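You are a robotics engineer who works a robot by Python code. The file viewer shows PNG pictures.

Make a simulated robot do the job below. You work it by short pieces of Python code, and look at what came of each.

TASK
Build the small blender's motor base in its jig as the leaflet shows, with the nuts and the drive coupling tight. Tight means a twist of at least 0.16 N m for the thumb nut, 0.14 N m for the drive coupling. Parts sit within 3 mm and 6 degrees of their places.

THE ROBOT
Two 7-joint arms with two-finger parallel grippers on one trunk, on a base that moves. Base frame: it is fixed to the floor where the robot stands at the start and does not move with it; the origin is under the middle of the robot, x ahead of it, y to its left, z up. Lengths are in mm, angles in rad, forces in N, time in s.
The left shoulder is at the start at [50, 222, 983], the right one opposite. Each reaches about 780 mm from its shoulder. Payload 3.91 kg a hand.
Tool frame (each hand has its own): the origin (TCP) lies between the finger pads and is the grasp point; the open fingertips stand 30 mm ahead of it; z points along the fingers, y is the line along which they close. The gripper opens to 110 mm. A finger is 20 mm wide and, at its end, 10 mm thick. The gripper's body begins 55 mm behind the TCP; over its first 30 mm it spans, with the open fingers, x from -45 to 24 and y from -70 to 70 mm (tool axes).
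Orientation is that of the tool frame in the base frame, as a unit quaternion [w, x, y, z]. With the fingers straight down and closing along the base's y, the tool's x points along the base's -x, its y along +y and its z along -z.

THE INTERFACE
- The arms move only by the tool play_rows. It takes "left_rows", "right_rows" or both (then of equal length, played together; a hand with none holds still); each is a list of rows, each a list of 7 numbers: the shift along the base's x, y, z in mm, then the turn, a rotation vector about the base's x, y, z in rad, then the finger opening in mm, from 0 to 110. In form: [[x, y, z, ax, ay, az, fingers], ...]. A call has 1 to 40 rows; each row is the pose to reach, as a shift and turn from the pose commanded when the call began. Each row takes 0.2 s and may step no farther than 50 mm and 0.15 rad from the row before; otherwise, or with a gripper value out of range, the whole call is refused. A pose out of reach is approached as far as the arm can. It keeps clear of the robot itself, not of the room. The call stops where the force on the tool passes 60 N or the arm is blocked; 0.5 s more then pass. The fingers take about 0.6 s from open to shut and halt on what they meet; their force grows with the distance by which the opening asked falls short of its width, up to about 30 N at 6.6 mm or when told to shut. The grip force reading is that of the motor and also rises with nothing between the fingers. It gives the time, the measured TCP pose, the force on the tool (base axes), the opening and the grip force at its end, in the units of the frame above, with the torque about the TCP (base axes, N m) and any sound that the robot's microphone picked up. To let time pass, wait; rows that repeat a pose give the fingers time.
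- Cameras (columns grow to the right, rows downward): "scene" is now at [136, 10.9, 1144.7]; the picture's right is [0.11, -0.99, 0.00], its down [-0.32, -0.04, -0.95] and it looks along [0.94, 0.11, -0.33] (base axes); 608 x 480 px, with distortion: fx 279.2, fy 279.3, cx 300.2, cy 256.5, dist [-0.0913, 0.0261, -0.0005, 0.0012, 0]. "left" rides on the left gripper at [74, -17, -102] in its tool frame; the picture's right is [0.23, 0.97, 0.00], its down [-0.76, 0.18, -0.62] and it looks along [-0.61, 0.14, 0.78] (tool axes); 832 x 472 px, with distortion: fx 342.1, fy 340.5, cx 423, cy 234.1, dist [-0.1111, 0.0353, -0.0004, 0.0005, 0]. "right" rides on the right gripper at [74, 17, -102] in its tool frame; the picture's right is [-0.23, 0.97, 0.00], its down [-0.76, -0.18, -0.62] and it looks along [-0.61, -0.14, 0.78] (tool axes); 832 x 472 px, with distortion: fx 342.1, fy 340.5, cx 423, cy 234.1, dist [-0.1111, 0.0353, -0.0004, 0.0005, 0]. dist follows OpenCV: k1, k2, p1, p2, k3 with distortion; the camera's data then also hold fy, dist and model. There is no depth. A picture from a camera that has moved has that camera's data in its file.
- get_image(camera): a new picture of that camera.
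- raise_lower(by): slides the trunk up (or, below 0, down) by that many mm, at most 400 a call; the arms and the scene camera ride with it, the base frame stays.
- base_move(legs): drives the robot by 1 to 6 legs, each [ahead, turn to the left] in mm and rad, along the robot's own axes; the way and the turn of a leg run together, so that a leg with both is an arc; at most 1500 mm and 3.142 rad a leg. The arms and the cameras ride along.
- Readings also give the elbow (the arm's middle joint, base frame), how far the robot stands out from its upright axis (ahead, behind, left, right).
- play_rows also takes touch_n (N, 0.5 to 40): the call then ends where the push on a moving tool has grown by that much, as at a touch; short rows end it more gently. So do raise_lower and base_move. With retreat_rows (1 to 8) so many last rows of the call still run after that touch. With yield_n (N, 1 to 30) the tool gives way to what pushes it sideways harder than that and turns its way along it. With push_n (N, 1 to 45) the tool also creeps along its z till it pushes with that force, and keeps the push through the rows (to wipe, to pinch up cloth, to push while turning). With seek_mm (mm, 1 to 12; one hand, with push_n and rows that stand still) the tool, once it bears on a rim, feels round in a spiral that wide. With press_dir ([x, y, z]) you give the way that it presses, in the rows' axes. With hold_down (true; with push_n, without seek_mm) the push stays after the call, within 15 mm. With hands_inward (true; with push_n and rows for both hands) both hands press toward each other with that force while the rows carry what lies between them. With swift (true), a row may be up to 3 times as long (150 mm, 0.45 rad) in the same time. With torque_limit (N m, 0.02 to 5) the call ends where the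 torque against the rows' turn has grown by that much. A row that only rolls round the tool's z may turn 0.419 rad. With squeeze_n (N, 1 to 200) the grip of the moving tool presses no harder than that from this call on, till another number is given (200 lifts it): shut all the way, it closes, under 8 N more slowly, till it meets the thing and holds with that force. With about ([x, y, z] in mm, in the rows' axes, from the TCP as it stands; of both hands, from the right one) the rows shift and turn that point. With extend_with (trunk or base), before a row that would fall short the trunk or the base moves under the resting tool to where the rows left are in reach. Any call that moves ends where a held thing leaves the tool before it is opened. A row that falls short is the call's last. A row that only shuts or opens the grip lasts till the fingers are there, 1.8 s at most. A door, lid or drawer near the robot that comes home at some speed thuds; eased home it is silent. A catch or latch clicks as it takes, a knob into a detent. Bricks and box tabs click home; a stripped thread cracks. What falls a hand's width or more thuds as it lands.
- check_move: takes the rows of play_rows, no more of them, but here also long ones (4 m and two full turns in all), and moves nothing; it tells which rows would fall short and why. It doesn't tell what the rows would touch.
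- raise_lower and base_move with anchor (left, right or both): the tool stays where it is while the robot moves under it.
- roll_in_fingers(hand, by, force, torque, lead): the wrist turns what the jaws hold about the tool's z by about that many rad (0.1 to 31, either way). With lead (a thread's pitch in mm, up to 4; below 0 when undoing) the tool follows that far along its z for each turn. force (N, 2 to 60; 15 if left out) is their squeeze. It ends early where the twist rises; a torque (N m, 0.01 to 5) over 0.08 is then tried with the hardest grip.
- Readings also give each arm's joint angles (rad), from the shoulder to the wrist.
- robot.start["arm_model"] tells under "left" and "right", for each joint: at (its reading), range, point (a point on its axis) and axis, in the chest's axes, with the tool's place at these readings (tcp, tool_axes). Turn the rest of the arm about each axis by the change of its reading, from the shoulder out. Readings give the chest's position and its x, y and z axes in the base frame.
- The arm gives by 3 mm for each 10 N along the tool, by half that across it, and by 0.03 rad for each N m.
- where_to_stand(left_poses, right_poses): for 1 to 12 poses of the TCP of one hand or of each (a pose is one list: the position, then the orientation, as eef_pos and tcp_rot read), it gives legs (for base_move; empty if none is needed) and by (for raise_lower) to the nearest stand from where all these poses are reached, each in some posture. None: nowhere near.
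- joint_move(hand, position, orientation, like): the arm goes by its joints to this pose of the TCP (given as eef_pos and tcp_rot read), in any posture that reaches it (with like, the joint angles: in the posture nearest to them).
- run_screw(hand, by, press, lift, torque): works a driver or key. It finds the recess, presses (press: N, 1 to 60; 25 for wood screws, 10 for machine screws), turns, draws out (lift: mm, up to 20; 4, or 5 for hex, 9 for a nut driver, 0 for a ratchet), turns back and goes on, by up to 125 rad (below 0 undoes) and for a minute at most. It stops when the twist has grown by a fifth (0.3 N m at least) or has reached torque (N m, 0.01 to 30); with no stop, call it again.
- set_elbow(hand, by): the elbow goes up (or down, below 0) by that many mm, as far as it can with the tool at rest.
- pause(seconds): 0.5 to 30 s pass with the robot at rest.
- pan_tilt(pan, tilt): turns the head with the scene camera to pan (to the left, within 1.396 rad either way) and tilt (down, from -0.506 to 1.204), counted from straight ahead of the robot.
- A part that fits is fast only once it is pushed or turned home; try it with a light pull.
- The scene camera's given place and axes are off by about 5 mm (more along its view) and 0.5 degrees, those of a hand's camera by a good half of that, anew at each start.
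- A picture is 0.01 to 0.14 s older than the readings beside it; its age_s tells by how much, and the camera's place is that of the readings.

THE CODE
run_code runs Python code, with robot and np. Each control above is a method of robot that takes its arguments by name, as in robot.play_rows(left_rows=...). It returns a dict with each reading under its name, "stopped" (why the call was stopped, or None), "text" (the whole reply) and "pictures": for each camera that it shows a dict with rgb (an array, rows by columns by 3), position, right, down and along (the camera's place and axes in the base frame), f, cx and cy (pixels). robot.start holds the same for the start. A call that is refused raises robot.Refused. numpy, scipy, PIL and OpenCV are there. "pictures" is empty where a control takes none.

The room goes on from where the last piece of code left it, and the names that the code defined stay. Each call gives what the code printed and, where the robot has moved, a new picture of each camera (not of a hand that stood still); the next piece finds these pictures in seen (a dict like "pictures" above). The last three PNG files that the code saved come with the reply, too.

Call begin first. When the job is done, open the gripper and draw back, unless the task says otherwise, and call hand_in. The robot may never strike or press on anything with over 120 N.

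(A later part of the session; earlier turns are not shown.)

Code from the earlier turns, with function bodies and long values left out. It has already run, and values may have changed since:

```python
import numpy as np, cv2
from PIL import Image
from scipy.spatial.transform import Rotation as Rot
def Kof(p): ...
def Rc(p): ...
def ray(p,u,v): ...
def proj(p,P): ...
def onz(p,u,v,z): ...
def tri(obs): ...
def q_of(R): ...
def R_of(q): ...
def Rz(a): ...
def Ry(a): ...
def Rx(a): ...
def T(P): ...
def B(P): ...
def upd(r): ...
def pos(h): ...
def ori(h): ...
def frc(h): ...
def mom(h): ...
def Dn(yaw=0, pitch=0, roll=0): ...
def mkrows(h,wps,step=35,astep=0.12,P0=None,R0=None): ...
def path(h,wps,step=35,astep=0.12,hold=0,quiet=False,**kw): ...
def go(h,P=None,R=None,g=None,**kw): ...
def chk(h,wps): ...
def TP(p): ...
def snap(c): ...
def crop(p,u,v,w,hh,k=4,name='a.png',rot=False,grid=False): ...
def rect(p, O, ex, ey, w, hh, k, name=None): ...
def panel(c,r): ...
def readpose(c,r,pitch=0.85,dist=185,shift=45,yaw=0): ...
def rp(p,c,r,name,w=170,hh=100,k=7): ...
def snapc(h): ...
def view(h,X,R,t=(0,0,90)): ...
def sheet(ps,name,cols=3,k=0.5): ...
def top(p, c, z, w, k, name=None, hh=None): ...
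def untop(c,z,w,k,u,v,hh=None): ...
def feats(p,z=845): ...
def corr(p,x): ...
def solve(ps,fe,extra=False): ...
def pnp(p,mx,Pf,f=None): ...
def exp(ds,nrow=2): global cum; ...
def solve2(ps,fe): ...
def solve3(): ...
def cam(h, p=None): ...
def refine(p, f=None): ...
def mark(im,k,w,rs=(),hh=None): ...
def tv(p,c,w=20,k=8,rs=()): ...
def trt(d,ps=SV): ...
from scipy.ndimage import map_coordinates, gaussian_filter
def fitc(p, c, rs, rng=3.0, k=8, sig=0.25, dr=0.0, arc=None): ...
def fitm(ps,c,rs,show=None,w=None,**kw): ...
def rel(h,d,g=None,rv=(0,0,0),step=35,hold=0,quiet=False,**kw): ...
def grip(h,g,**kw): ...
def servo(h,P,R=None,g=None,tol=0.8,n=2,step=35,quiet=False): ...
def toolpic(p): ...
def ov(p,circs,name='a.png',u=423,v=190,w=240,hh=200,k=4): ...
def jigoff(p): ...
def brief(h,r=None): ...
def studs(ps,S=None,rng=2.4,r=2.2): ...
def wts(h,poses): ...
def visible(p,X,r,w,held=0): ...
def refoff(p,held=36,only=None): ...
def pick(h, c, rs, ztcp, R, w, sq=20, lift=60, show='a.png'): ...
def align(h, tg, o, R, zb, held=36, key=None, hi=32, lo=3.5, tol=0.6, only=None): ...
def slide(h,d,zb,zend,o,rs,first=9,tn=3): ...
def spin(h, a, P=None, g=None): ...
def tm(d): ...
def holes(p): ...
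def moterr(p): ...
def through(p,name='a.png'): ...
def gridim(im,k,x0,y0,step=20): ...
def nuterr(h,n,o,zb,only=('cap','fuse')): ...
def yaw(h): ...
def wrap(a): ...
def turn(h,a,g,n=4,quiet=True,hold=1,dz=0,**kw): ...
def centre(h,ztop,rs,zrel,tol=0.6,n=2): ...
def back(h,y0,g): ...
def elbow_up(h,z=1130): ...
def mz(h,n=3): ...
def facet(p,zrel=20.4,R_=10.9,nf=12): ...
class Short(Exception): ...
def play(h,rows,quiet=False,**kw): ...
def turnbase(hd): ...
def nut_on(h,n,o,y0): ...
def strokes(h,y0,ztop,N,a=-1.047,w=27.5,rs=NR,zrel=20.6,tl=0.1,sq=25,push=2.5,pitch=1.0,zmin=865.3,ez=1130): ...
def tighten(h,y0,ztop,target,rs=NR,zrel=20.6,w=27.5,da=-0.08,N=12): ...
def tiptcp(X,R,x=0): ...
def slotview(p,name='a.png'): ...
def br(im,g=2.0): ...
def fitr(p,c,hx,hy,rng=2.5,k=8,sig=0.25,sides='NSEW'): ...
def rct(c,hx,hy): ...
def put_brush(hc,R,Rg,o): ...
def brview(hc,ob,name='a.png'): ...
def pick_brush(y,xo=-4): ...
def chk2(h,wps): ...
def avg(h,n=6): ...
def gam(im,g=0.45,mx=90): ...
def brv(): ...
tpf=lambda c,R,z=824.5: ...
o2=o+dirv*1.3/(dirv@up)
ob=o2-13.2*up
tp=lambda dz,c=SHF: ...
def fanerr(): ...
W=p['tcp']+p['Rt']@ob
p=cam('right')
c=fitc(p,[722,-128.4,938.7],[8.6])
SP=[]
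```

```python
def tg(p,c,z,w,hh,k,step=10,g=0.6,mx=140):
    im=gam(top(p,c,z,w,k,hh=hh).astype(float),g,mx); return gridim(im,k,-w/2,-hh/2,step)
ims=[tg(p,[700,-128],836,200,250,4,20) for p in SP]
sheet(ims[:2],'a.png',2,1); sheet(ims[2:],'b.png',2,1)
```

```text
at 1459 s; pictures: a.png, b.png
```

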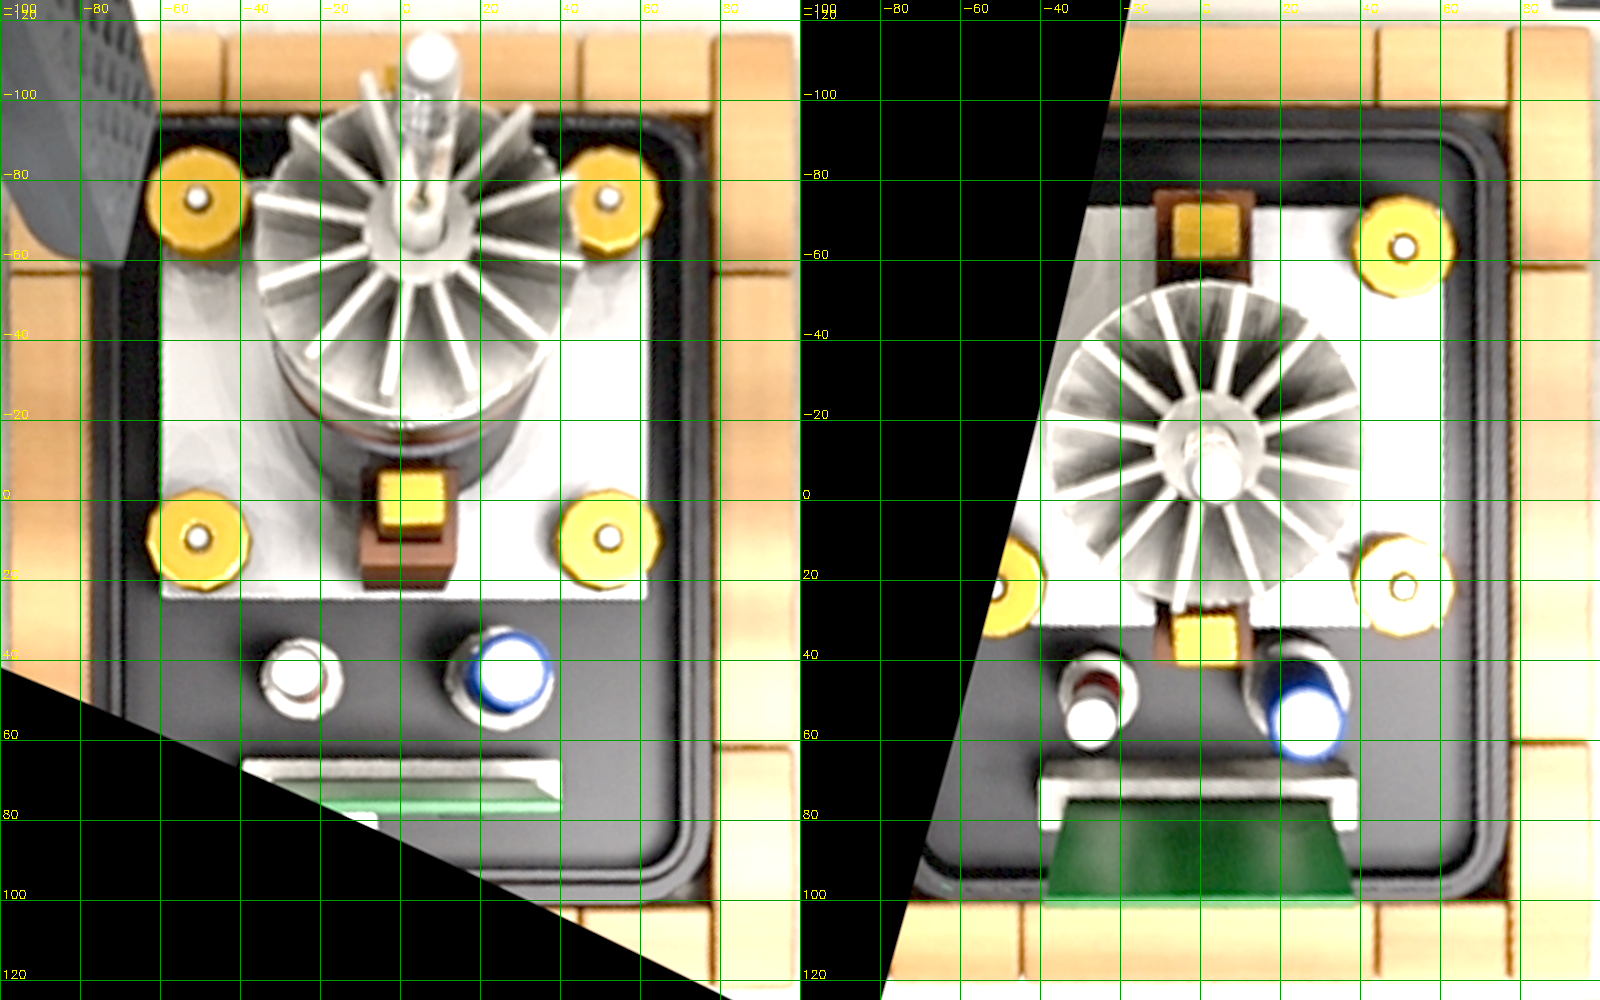

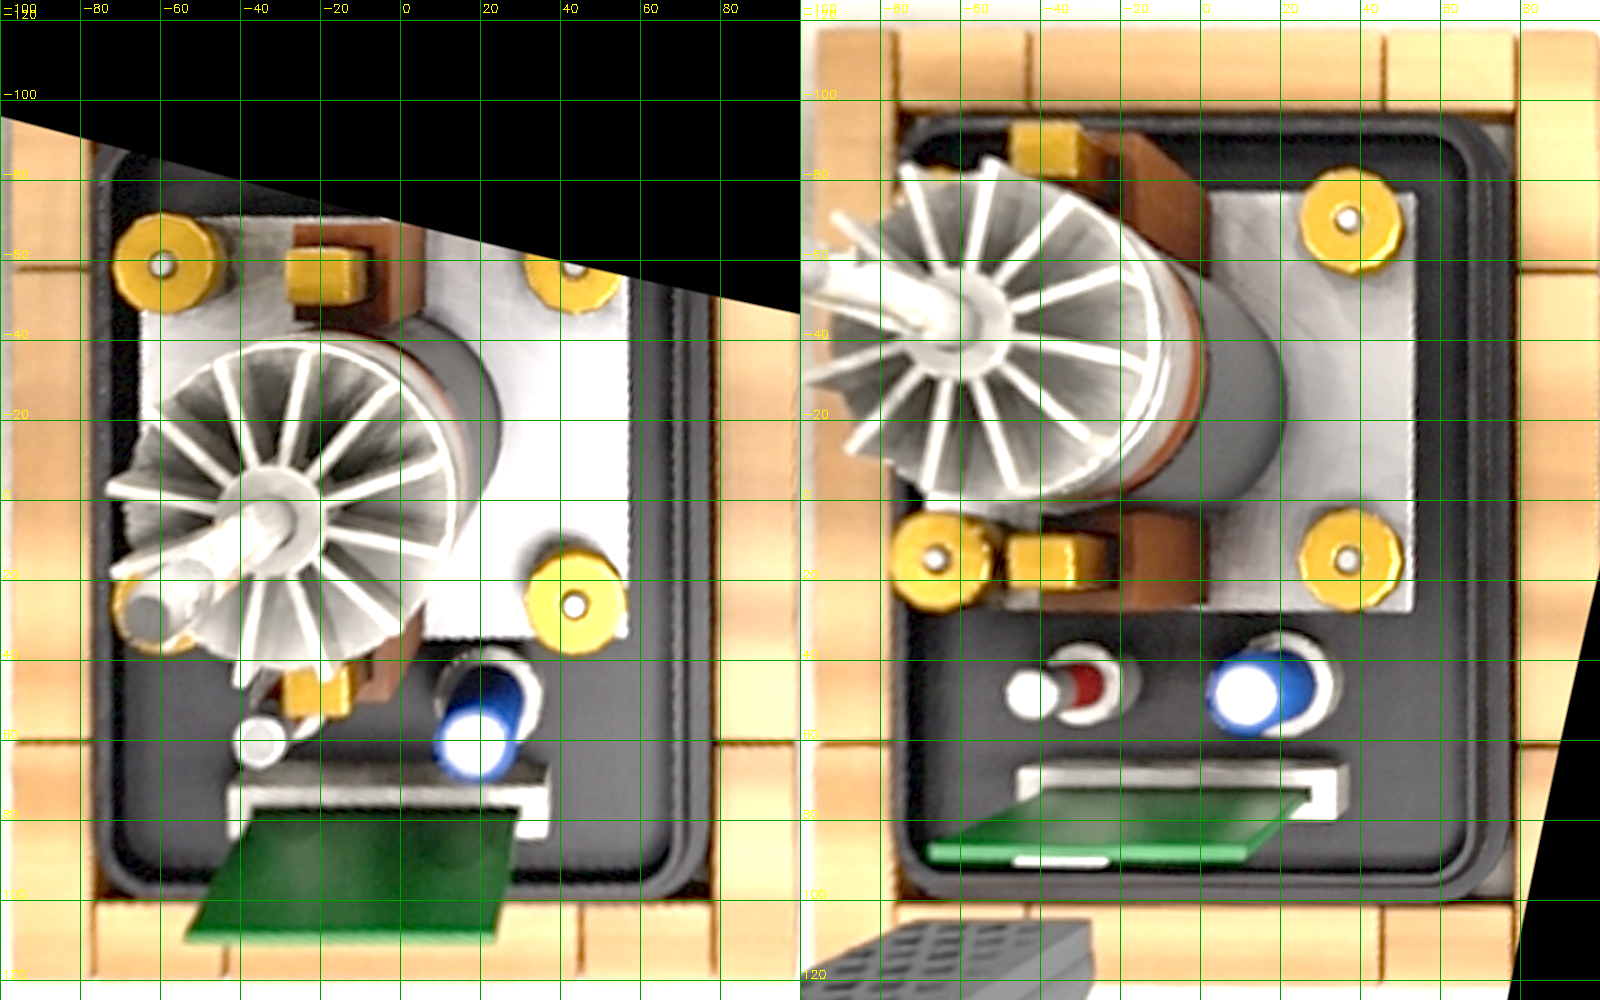

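```python
go('right',[710,-300,1010],Dn(np.pi/2,0.2),quiet=True); go('right',[700,-290,960],Dn(np.pi/2,0.65),hold=1); pr=cam('right')
SH2=[]
for P_,R_ in (([720,110,1075],Dn(np.pi/2,-0.15)),([738,138,1030],Dn(np.pi/2,0))):
    go('left',P_,R_,110,hold=1); SH2.append(cam('left'))
ims=[tg(p,[715,139],935,200,250,4,20,0.8,200) for p in SH2]; sheet(ims,'a.png',2,1)
```

```text
R t=1462 P [ 701.6 -291.3  959.2] z [-0.003, 0.609, -0.793] yaw 1.572 F [ 0.1  0.2 -0.3] M [ 0.02 -0.    0.  ] open 110.2 gf 0.1 elb [ 503. -608. 1153.] | stop:  | right roll: [0.873, -5.411]
L t=1464 P [ 719.8  110.4 1074.1] z [0.0, -0.15, -0.989] yaw 1.567 F [-0.5 -0.3 -0.3] M [-0.06  0.03  0.01] open 109.2 gf 0.1 elb [ 529.  339. 1167.] | stop:  | left roll: [2.443, -3.84]
L t=1464 P [ 735.7  137.2 1029.9] z [-0.005, 0.006, -1.0] yaw 1.569 F [ 0.4 -0.7 -0.9] M [-0.01  0.02 -0.04] open 109.2 gf 0.0 elb [ 536.  335. 1161.] | stop:  | left roll: [2.269, -3.84]
at 1464 s; pictures: scene, right, left, a.png
```

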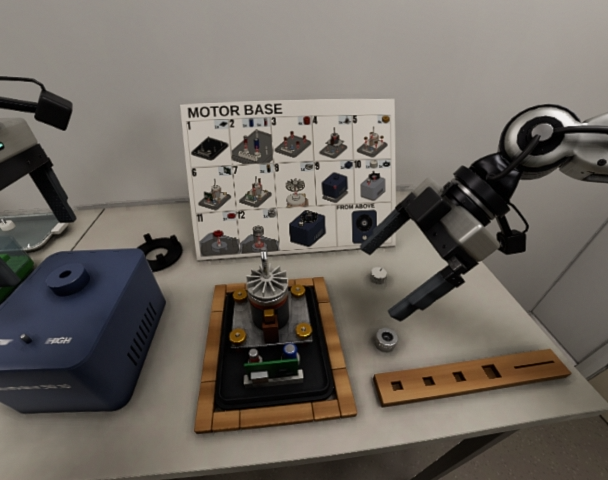

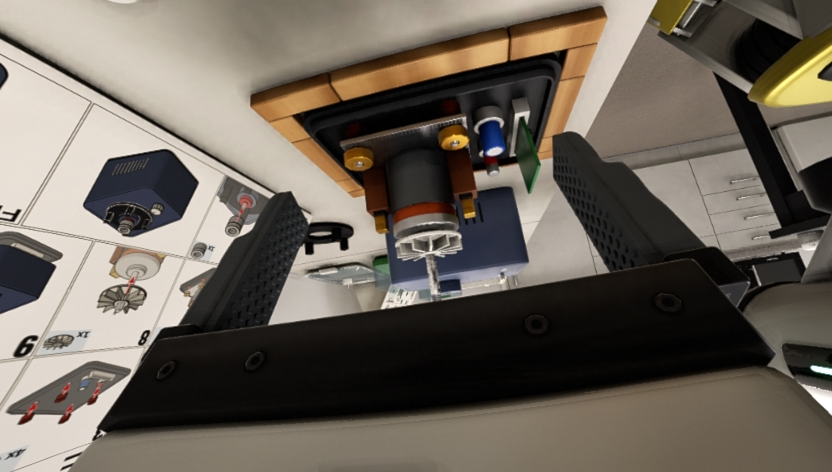

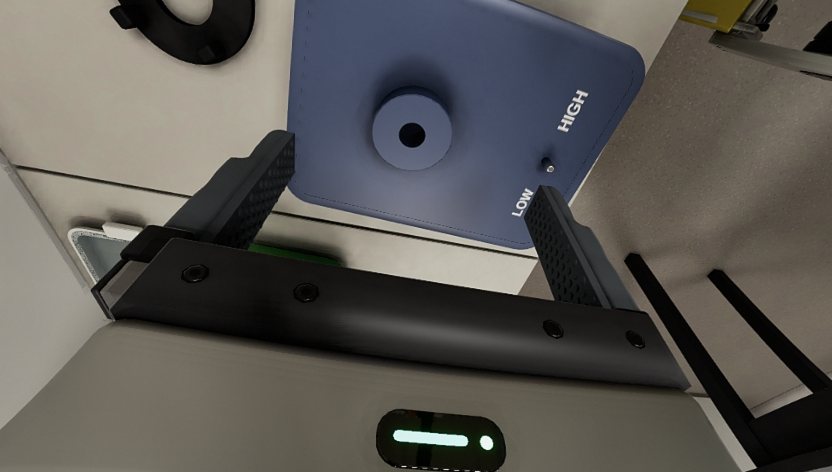

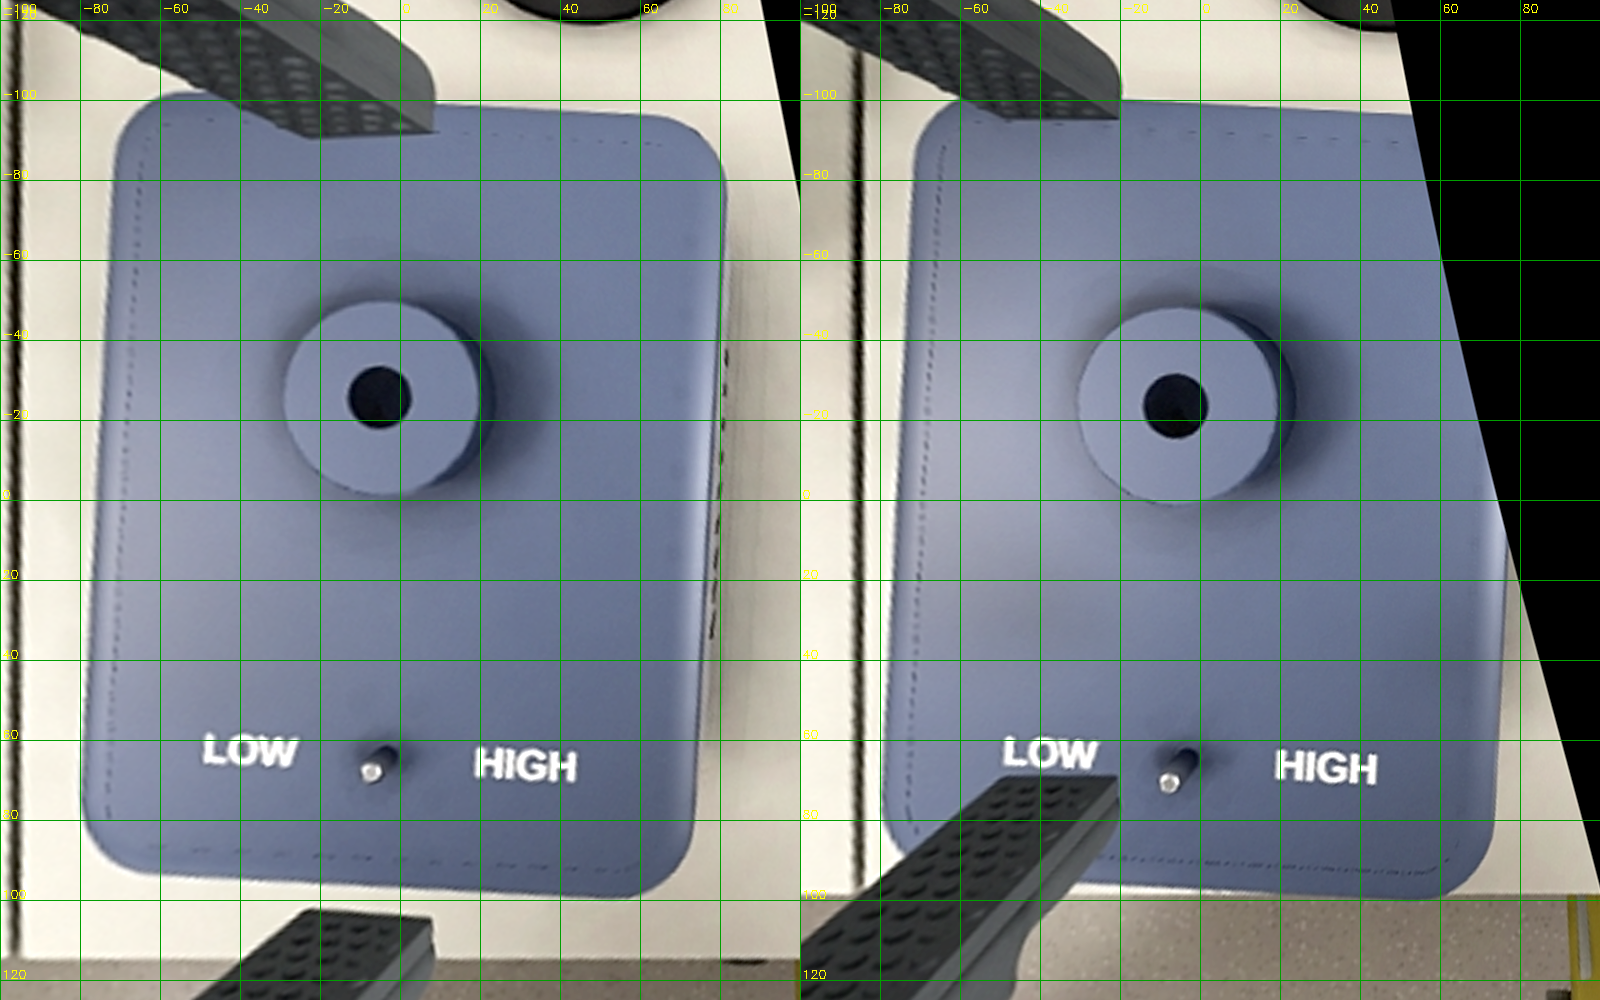

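```python
def edge(p,a,b,z,rng=3,n=40,k=8):
    # line fit of the strongest edge near a->b in the level plane z; returns the angle and the fitted end points
    a=np.array(a,float);b=np.array(b,float); t=(b-a)/np.linalg.norm(b-a); nr=np.array([-t[1],t[0]]); s=np.arange(-rng,rng+.01,1/k); L=np.linspace(0,np.linalg.norm(b-a),n); out=[]
    im=np.sqrt(p['rgb'].astype(float)+8)
    for l in L:
        prof=0
        for dl in (-1,0,1):
            pts=a+t*(l+dl)+s[:,None]*nr; uv=proj(p,np.c_[pts,np.full(len(s),z)])
            prof=prof+np.array([map_coordinates(im[...,i],[uv[:,1],uv[:,0]],order=3,prefilter=False) for i in range(3)])
        g=np.linalg.norm(gaussian_filter(prof,(0,3),order=(0,1)),axis=0); out.append(s[np.argmax(g)])
    out=np.array(out); w=np.ones(n,bool)
    for i in range(4):
        co=np.polyfit(L[w],out[w],1); e=out-np.polyval(co,L); w=np.abs(e)<=max(0.25,np.percentile(np.abs(e),75))
    A_=a+nr*co[1]; B_=b+nr*np.polyval(co,L[-1]); ang=np.arctan2(*(B_-A_)[::-1]); ang=(ang+np.pi/4)%(np.pi/2)-np.pi/4
    return round(ang,4),A_.round(1),B_.round(1),round(e[w].std(),2)
p=SH2[0]
print('left',edge(p,[650,218.3],[790,211],933)); print('front',edge(p,[620.7,190],[616,90],933)); print('back',edge(p,[813.5,125],[811,78],933))
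p=SH2[1]; print('left',edge(p,[650,218],[790,210.5],933))
print('jig right',[edge(q,[620,-206],[750,-206],836,rng=2.5) for q in SP[:2]]); print('jig back',edge(SP[3],[797,-195],[797,-65],836,rng=2.5),'front',edge(SP[3],[599,-195],[599,-65],836,rng=2.5))
print('flange',edge(SP[0],[675.5,-185],[675.5,-72],836,rng=2),edge(SP[3],[675,-181.5],[775,-181.5],836,rng=2))
print(fitm(SH2,[739.6,138,952],[7.3,22.3],show='b.png')); print(fitm(SH2,[649.7,142.9,946],[2.0]))
```

```text
left (np.float64(-0.053), array([650.1, 219.8]), array([790.1, 212.4]), np.float64(0.07))
front (np.float64(-0.0525), array([619.8, 190. ]), array([614.5,  90.1]), np.float64(0.05))
back (np.float64(-0.0536), array([814.5, 124.9]), array([811.9,  77.9]), np.float64(0.06))
left (np.float64(-0.0513), array([650.1, 219.8]), array([790.1, 212.6]), np.float64(0.05))
jig right [(np.float64(0.0023), array([ 620. , -207.3]), array([ 750., -207.]), np.float64(0.06)), (np.float64(0.0017), array([ 620. , -206.5]), array([ 750. , -206.3]), np.float64(0.07))]
jig back (np.float64(-0.0032), array([ 797.5, -195. ]), array([797.9, -65. ]), np.float64(0.07)) front (np.float64(-0.006), array([ 597.8, -195. ]), array([598.6, -65. ]), np.float64(0.13))
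flange (np.float64(0.0002), array([ 675.3, -185. ]), array([675.3, -72. ]), np.float64(0.07)) (np.float64(-0.0056), array([ 675. , -181.3]), array([ 775. , -181.8]), np.float64(0.07))
(array([739.95, 135.39, 958.38]), array([[740.2, 137.8, 952. ],
       [739.5, 137.9, 952. ]]), [[0.1, -0.2], [-0.2, 0.2]])
(array([651.84, 140.69, 949.45]), array([[650.7, 142.1, 946. ],
       [650. , 142. , 946. ]]), [[0.1, -0.2], [-0.1, 0.2]])
at 1464 s; pictures: b.png
```

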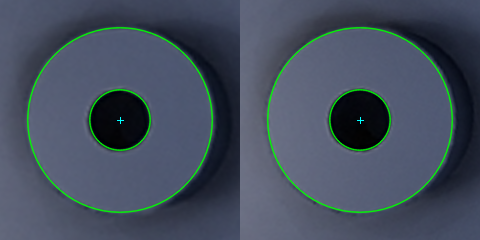

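```python
RH=Dn(np.pi/2-0.0527); BR=[7.3,22.3]
p=servo('left',[739.7,137.9,990],RH,60,step=10,n=1,tol=1.0); c=fitc(p,[739.7,137.9,952],BR); print(c)
d=c-p['tcp']; rel('left',[d[0],d[1],-30],step=2,touch_n=3,hold=1)
p=cam('left'); print(p['tcp'],fitc(p,c,BR,dr=0.9))
ov(p,[(c,7.3),(c,22.3),(c-[0,0,17],22.3)],'a.png',w=300,hh=240,v=190,k=4)
```

```text
left at [739.55 137.5  990.94] err [-0.15 -0.4   0.94] rot [-1. -3. -1.] it 1 stop None
[739.6 137.5 952. ]
L t=1470 P [740.6 137.7 964.5] z [0.0, 0.0, -1.0] yaw 1.518 F [ 0.2 -0.4  0.3] M [0.02 0.01 0.01] open 60.3 gf 0.3 elb [ 537.  339. 1129.] | stop: stopped in row 17 (left hand): the force on the tool changed by as much as was asked | left roll: [2.094, -3.84]
[740.82 138.29 964.59] (array([740.1, 138.3, 952. ]), np.float64(1.1102230246251565e-16))
at 1470 s; pictures: scene, left, a.png
```

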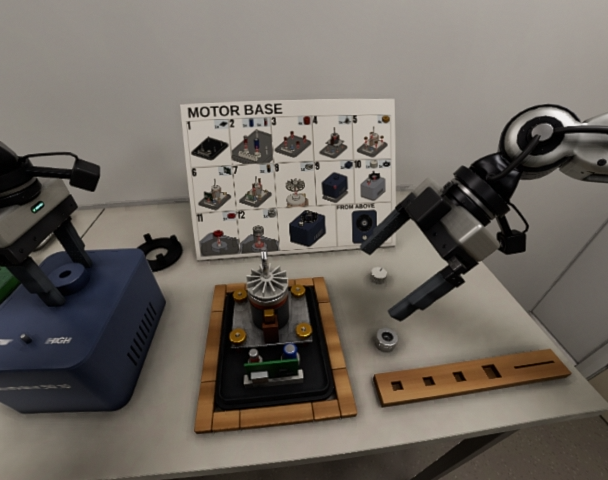

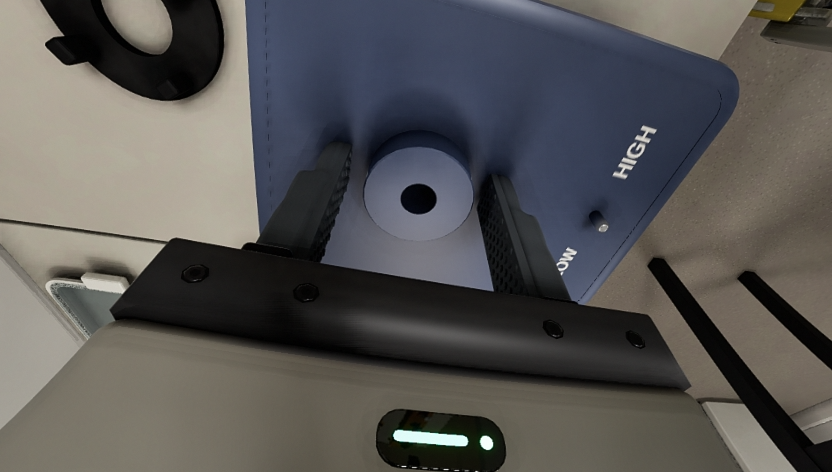

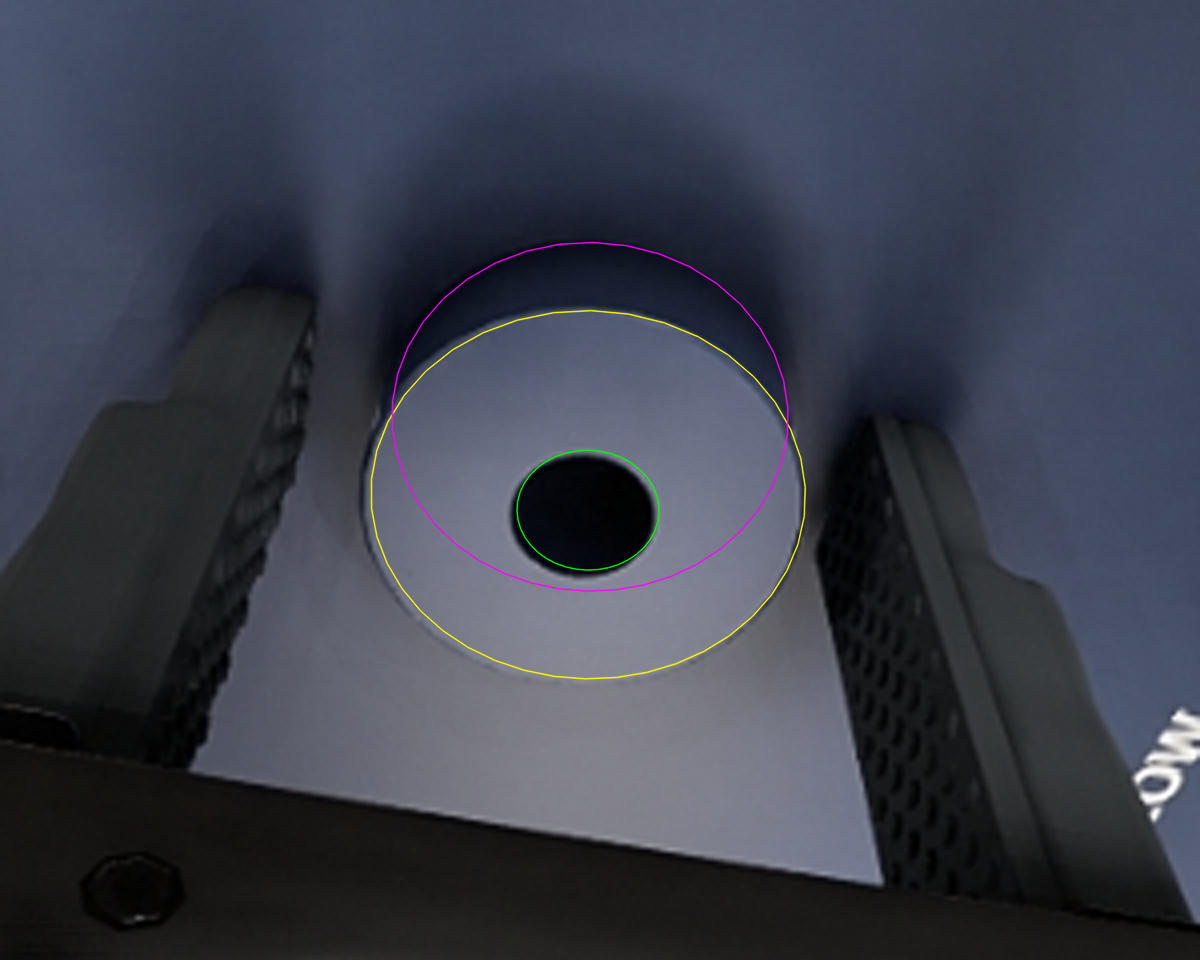

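```python
rel('left',[-0.5,0,1.5],hold=1,quiet=True); grip('left',0,squeeze_n=200)
p=cam('left'); c=fitc(p,c,BR); oh=p['Rt'].T@(c-p['tcp']); Rgh=p['Rt']; print('in hand',oh,p['tcp'])
def hyaw():
    p=cam('left'); q=toolpic(p); zt=952-17.5-1.5-965.5   # top edges in the tool-down frame
    # tool-down frame: the camera is on -x; housing's back edge on -y side
    return p,q
p0h=p; r0=robot.pause(seconds=1); upd(r0); F0=frc('left'); M0=mom('left')
rel('left',[0,0,7],step=1.5,hold=1); upd(robot.pause(seconds=1)); print(frc('left')-F0,mom('left')-M0)
p=cam('left'); p1h=p; c=p['tcp']+p['Rt']@oh; print(fitc(p,c,BR)-c)
Image.fromarray((p0h['rgb']*.5+p['rgb']*.5).astype(np.uint8)).save('a.png')
```

```text
L t=1472 P [740.1 137.9 965. ] z [0.001, -0.002, -1.0] yaw 1.518 F [-0.3 -0.2 -0.8] M [-0.02 -0.02  0.  ] open 45.9 gf 29.2 elb [ 537.  341. 1135.] | stop:  | left roll: [2.094, -3.84]
in hand [ 0.26  0.24 13.61] [740.42 137.68 965.61]
L t=1474 P [740.3 138.9 972.2] z [0.003, -0.0, -1.0] yaw 1.518 F [-0.3  0.2 -2.3] M [-0.02 -0.09  0.02] open 45.9 gf 30.0 elb [ 532.  340. 1136.] | stop:  | left roll: [2.269, -3.84]
[ 0.4 -0.5 -2.8] [-0.04 -0.02 -0.01]
[0. 0. 0.]
at 1475 s; pictures: scene, left, a.png
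```

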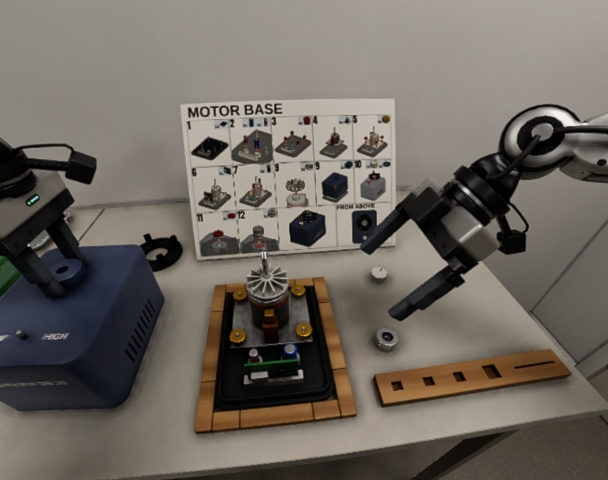

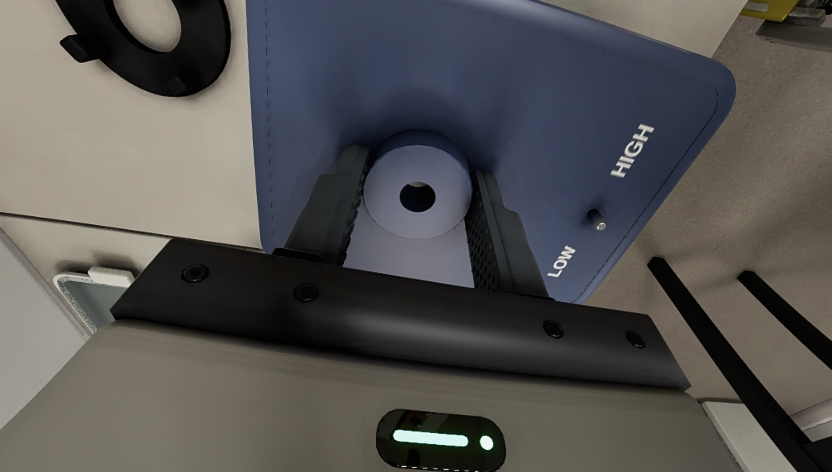

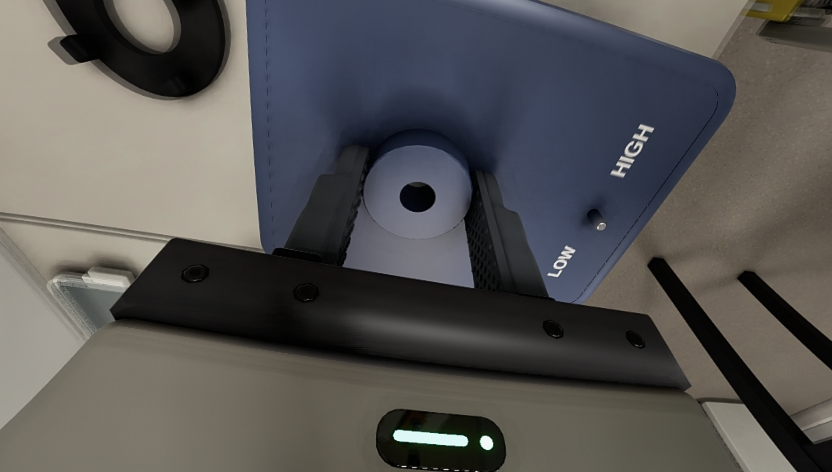

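```python
r=upd(robot.raise_lower(by=120,anchor='right')); print(r['stopped'],r['trunk travel left (down, up)']); brief('left'); brief('right')
RHP=Rz(0.0527-0.001)@Rgh
HB=np.array([722.3,-128.3,0])
tph=lambda zb: HB+[0,0,zb+131.7]-RHP@oh
print(tph(998))
print(chk2('left',[([740,138,1145],RH),(tph(998),RHP),(tph(830),RHP)]))
```

```text
None [-437.0, 45.0]
L t=1478 P [ 741.2  137.9 1090.2] z [0.003, -0.0, -1.0] yaw 1.518 F [ 0.1  0.2 -3. ] M [ 0.01 -0.05 -0.01] open 45.9 gf 29.7 elb [ 537.  338. 1256.] | stop:  | 
R t=1478 P [ 701.6 -290.2  959.9] z [0.0, 0.607, -0.795] yaw 1.569 F [-0.2 -0.7  0.3] M [ 0.01  0.02 -0.05] open 110.2 gf 0.1 elb [ 533. -599. 1236.] | stop:  | 
[ 722.51 -128.01 1143.31]
every row is in reach
at 1478 s; pictures: scene, left
```

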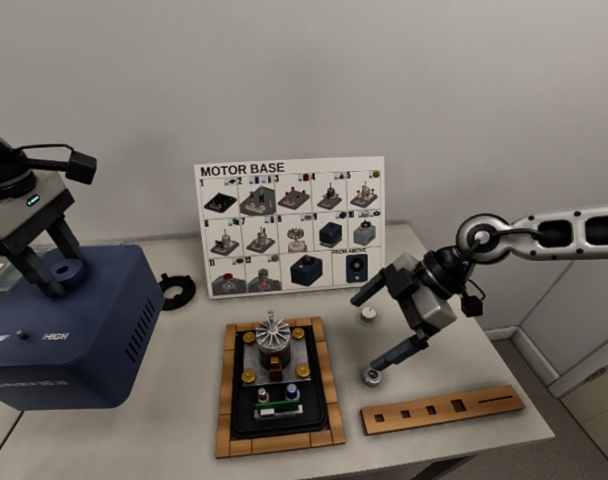

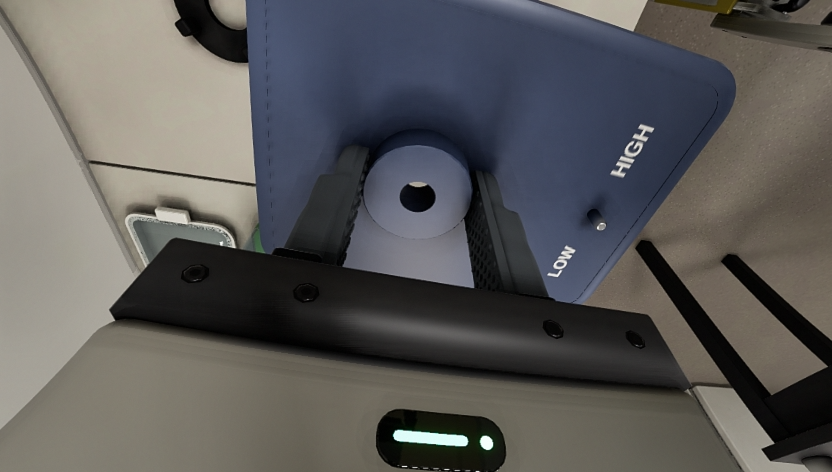

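```python
path('left',[([738,138,1146],RH),([730,0,1146],RHP)],step=20,hold=1)
go('right',[700,-290,935],Dn(np.pi/2,1.05),hold=1); pr=cam('right'); crop(pr,423,220,400,240,3,'a.png')
```

```text
L t=1480 P [ 730.3   -1.7 1147.2] z [0.002, -0.006, -1.0] yaw 1.571 F [-0.6 -0.6 -2.8] M [-0.02 -0.06 -0.04] open 45.9 gf 30.2 elb [ 603.  257. 1309.] | stop:  | left roll: [2.618, -3.84]
R t=1482 P [ 699.8 -291.4  934. ] z [0.006, 0.868, -0.496] yaw 1.565 F [-0.4 -0.   0.7] M [-0.04  0.01  0.  ] open 110.2 gf 0.0 elb [ 505. -620. 1165.] | stop:  | right roll: [1.92, -4.712]
at 1482 s; pictures: scene, right, left, a.png
```

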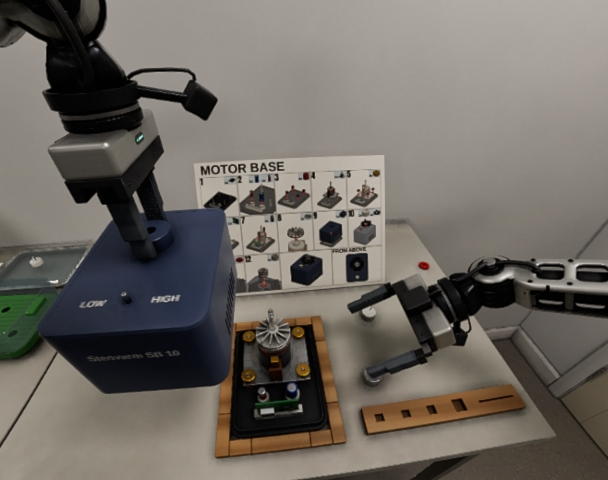

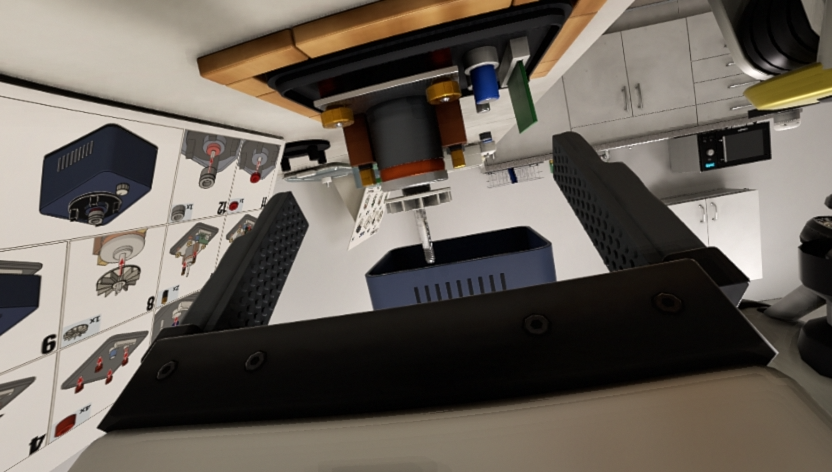

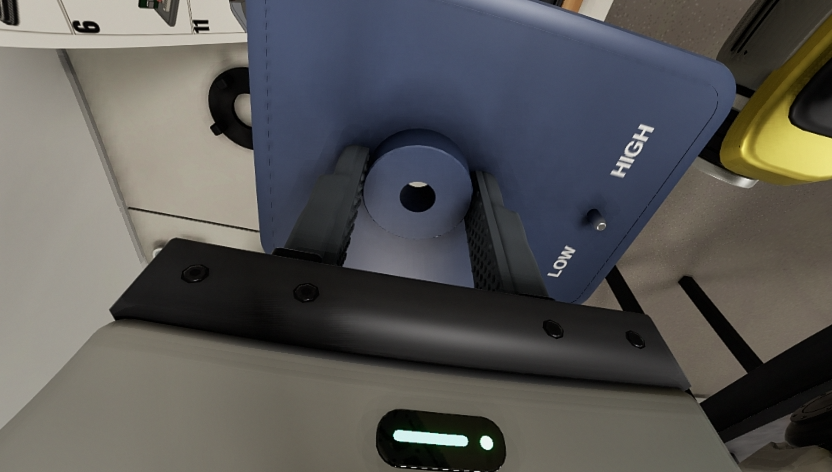

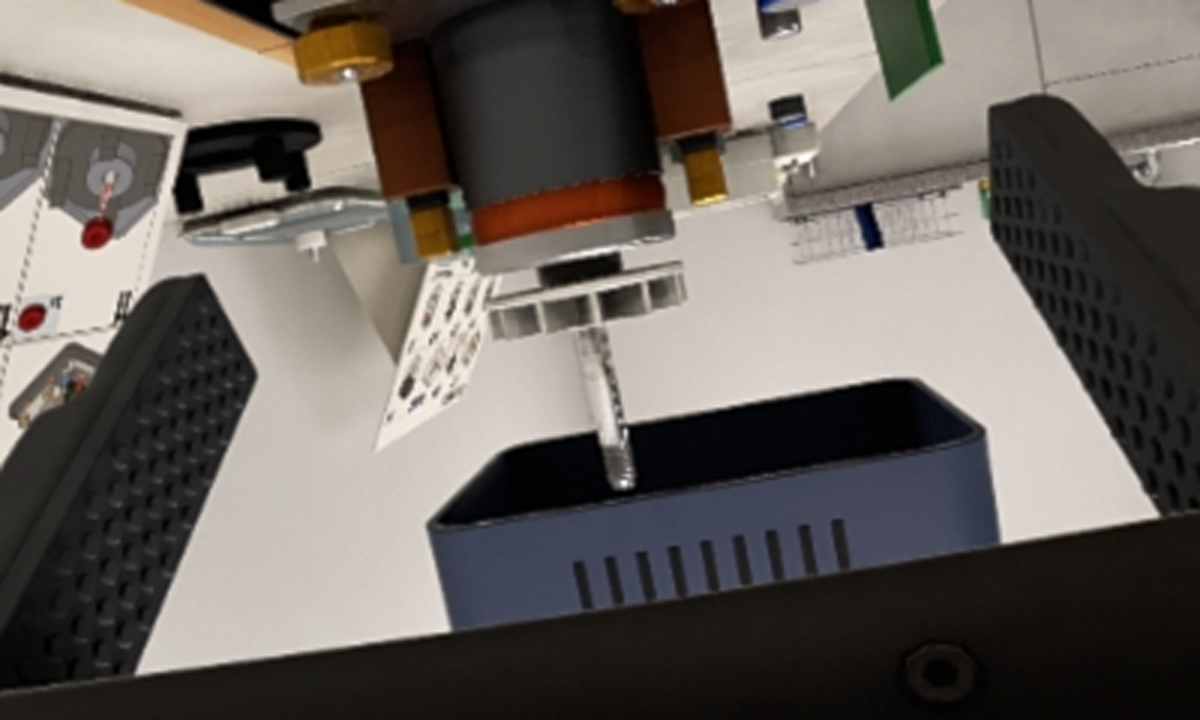

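```python
go('left',tph(1001),RHP,step=15,hold=1)
go('left',tph(890),RHP,step=5,touch_n=4,hold=1)
go('right',[700,-290,935],Dn(np.pi/2,0.6),hold=1); pr=cam('right'); pl=cam('left')
def rrect(c,hx,hy,r,yw=0):
    pts=[]
    for sx,sy,a0 in((1,1,0),(-1,1,90),(-1,-1,180),(1,-1,270)):
        for a in np.radians(np.linspace(a0,a0+90,6)): pts.append([sx*(hx-r)+r*np.cos(a),sy*(hy-r)+r*np.sin(a),0])
    return np.array(pts)@Rz(yw).T+c
def hmodel(pl,dz=-131.7):
    Rh=pl['Rt']@RHP.T@Rz(-0.001); b=pl['tcp']+pl['Rt']@oh
    return rrect(np.array([-23.8,0,dz]),98,77,17)@Rh.T+b, b, Rh
m,b,Rh=hmodel(pl); print(b,Rot.from_matrix(Rh).as_rotvec()*1000)
ov(pr,[m,rrect(np.array([698.5,-128.3,833]),98,77,17)],'a.png',w=500,hh=260,v=130,k=3)
```

```text
L t=1484 P [ 720.6 -124.9 1146.6] z [0.002, -0.003, -1.0] yaw 1.569 F [-0.9 -0.3 -2.8] M [-0.01 -0.1   0.05] open 45.9 gf 29.8 elb [ 642.  155. 1323.] | stop:  | left roll: [2.793, -3.84]
L t=1489 P [ 723.  -128.5 1035.9] z [0.002, -0.006, -1.0] yaw 1.569 F [ 0.3  0.3 -3.3] M [-0.02 -0.06  0.02] open 45.9 gf 30.2 elb [ 662.  149. 1271.] | stop:  | left roll: [2.793, -3.665]
R t=1490 P [ 700.4 -289.8  934.9] z [-0.003, 0.563, -0.826] yaw 1.573 F [ 0.8 -0.3  0. ] M [ 0.01 -0.    0.  ] open 110.2 gf 0.0 elb [ 537. -600. 1218.] | stop:  | right roll: [1.047, -5.236]
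[ 722.5  -129.28 1023.02] [-1.86  0.73 -1.19]
at 1490 s; pictures: scene, right, left, a.png
```

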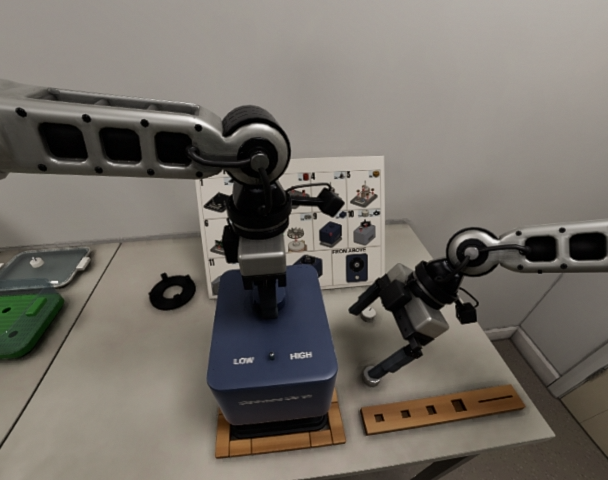

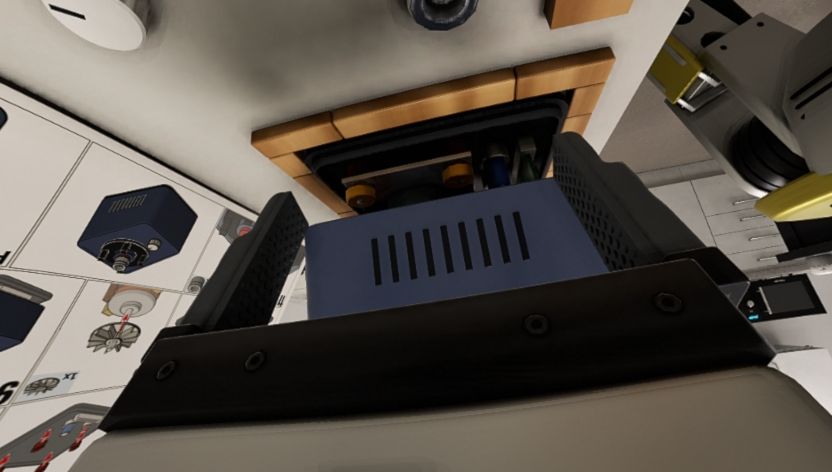

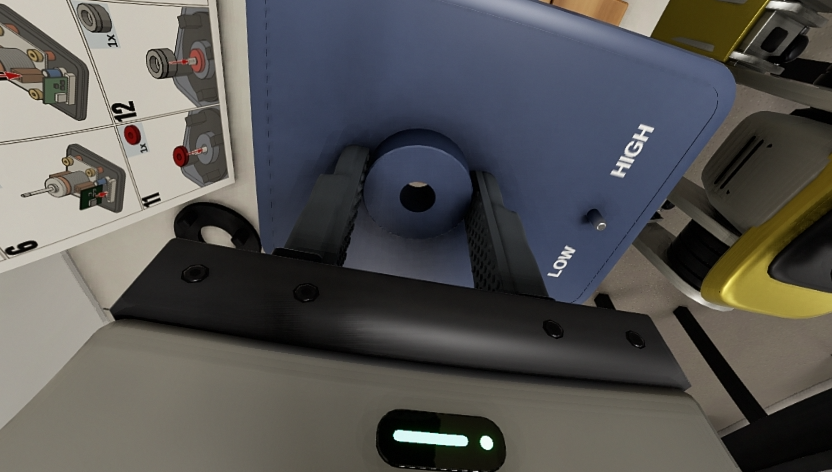

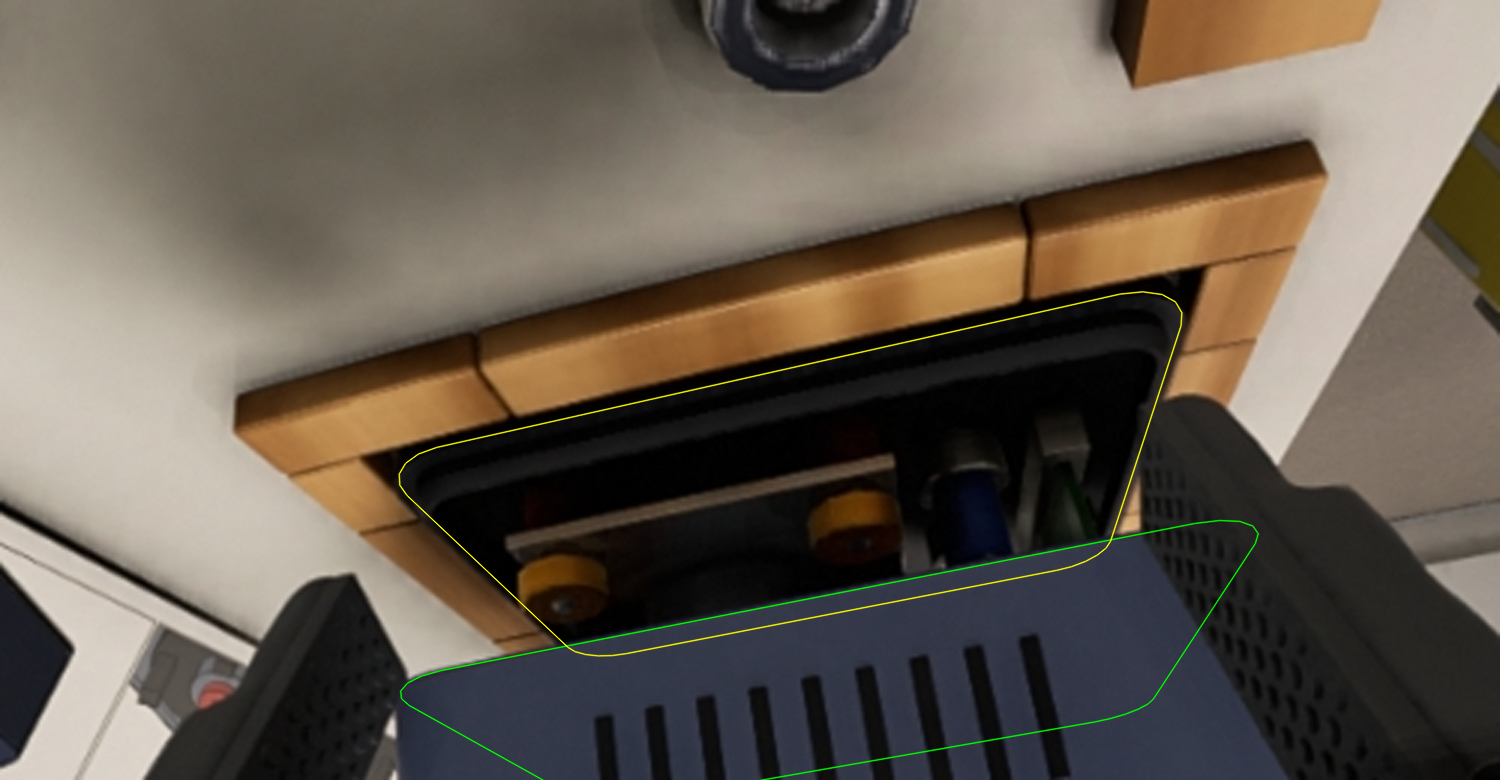

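```python
rel('left',[-0.2,0.8,-43],step=2,touch_n=3,hold=1)
def hview():
    pr=cam('right'); pl=cam('left'); m,b,Rh=hmodel(pl); print('boss',b,'bottom',b[2]-131.7,'rot',Rot.from_matrix(Rh).as_rotvec()*1000)
    pr['rgb']=gam(pr['rgb'].astype(float),0.6,200)
    a=ov(pr,[m,rrect(np.array([698.5,-128.3,833]),98,77,17)],None,w=400,hh=150,u=440,v=135,k=4); b_=ov(pr,[],None,w=400,hh=150,u=440,v=135,k=4); sheet([a,b_],'a.png',1,1); return pr,pl
pr,pl=hview()
```

```text
L t=1495 P [ 723.7 -129.5  992.2] z [0.002, -0.003, -1.0] yaw 1.569 F [ 0.4 -0.5 -1.9] M [-0.02 -0.04  0.02] open 45.9 gf 30.3 elb [ 669.  147. 1250.] | stop:  | left roll: [2.793, -3.665]
boss [ 723.6  -129.08  978.64] bottom 846.9430383646079 rot [-0.92 -0.62 -3.1 ]
at 1495 s; pictures: scene, left, a.png
```

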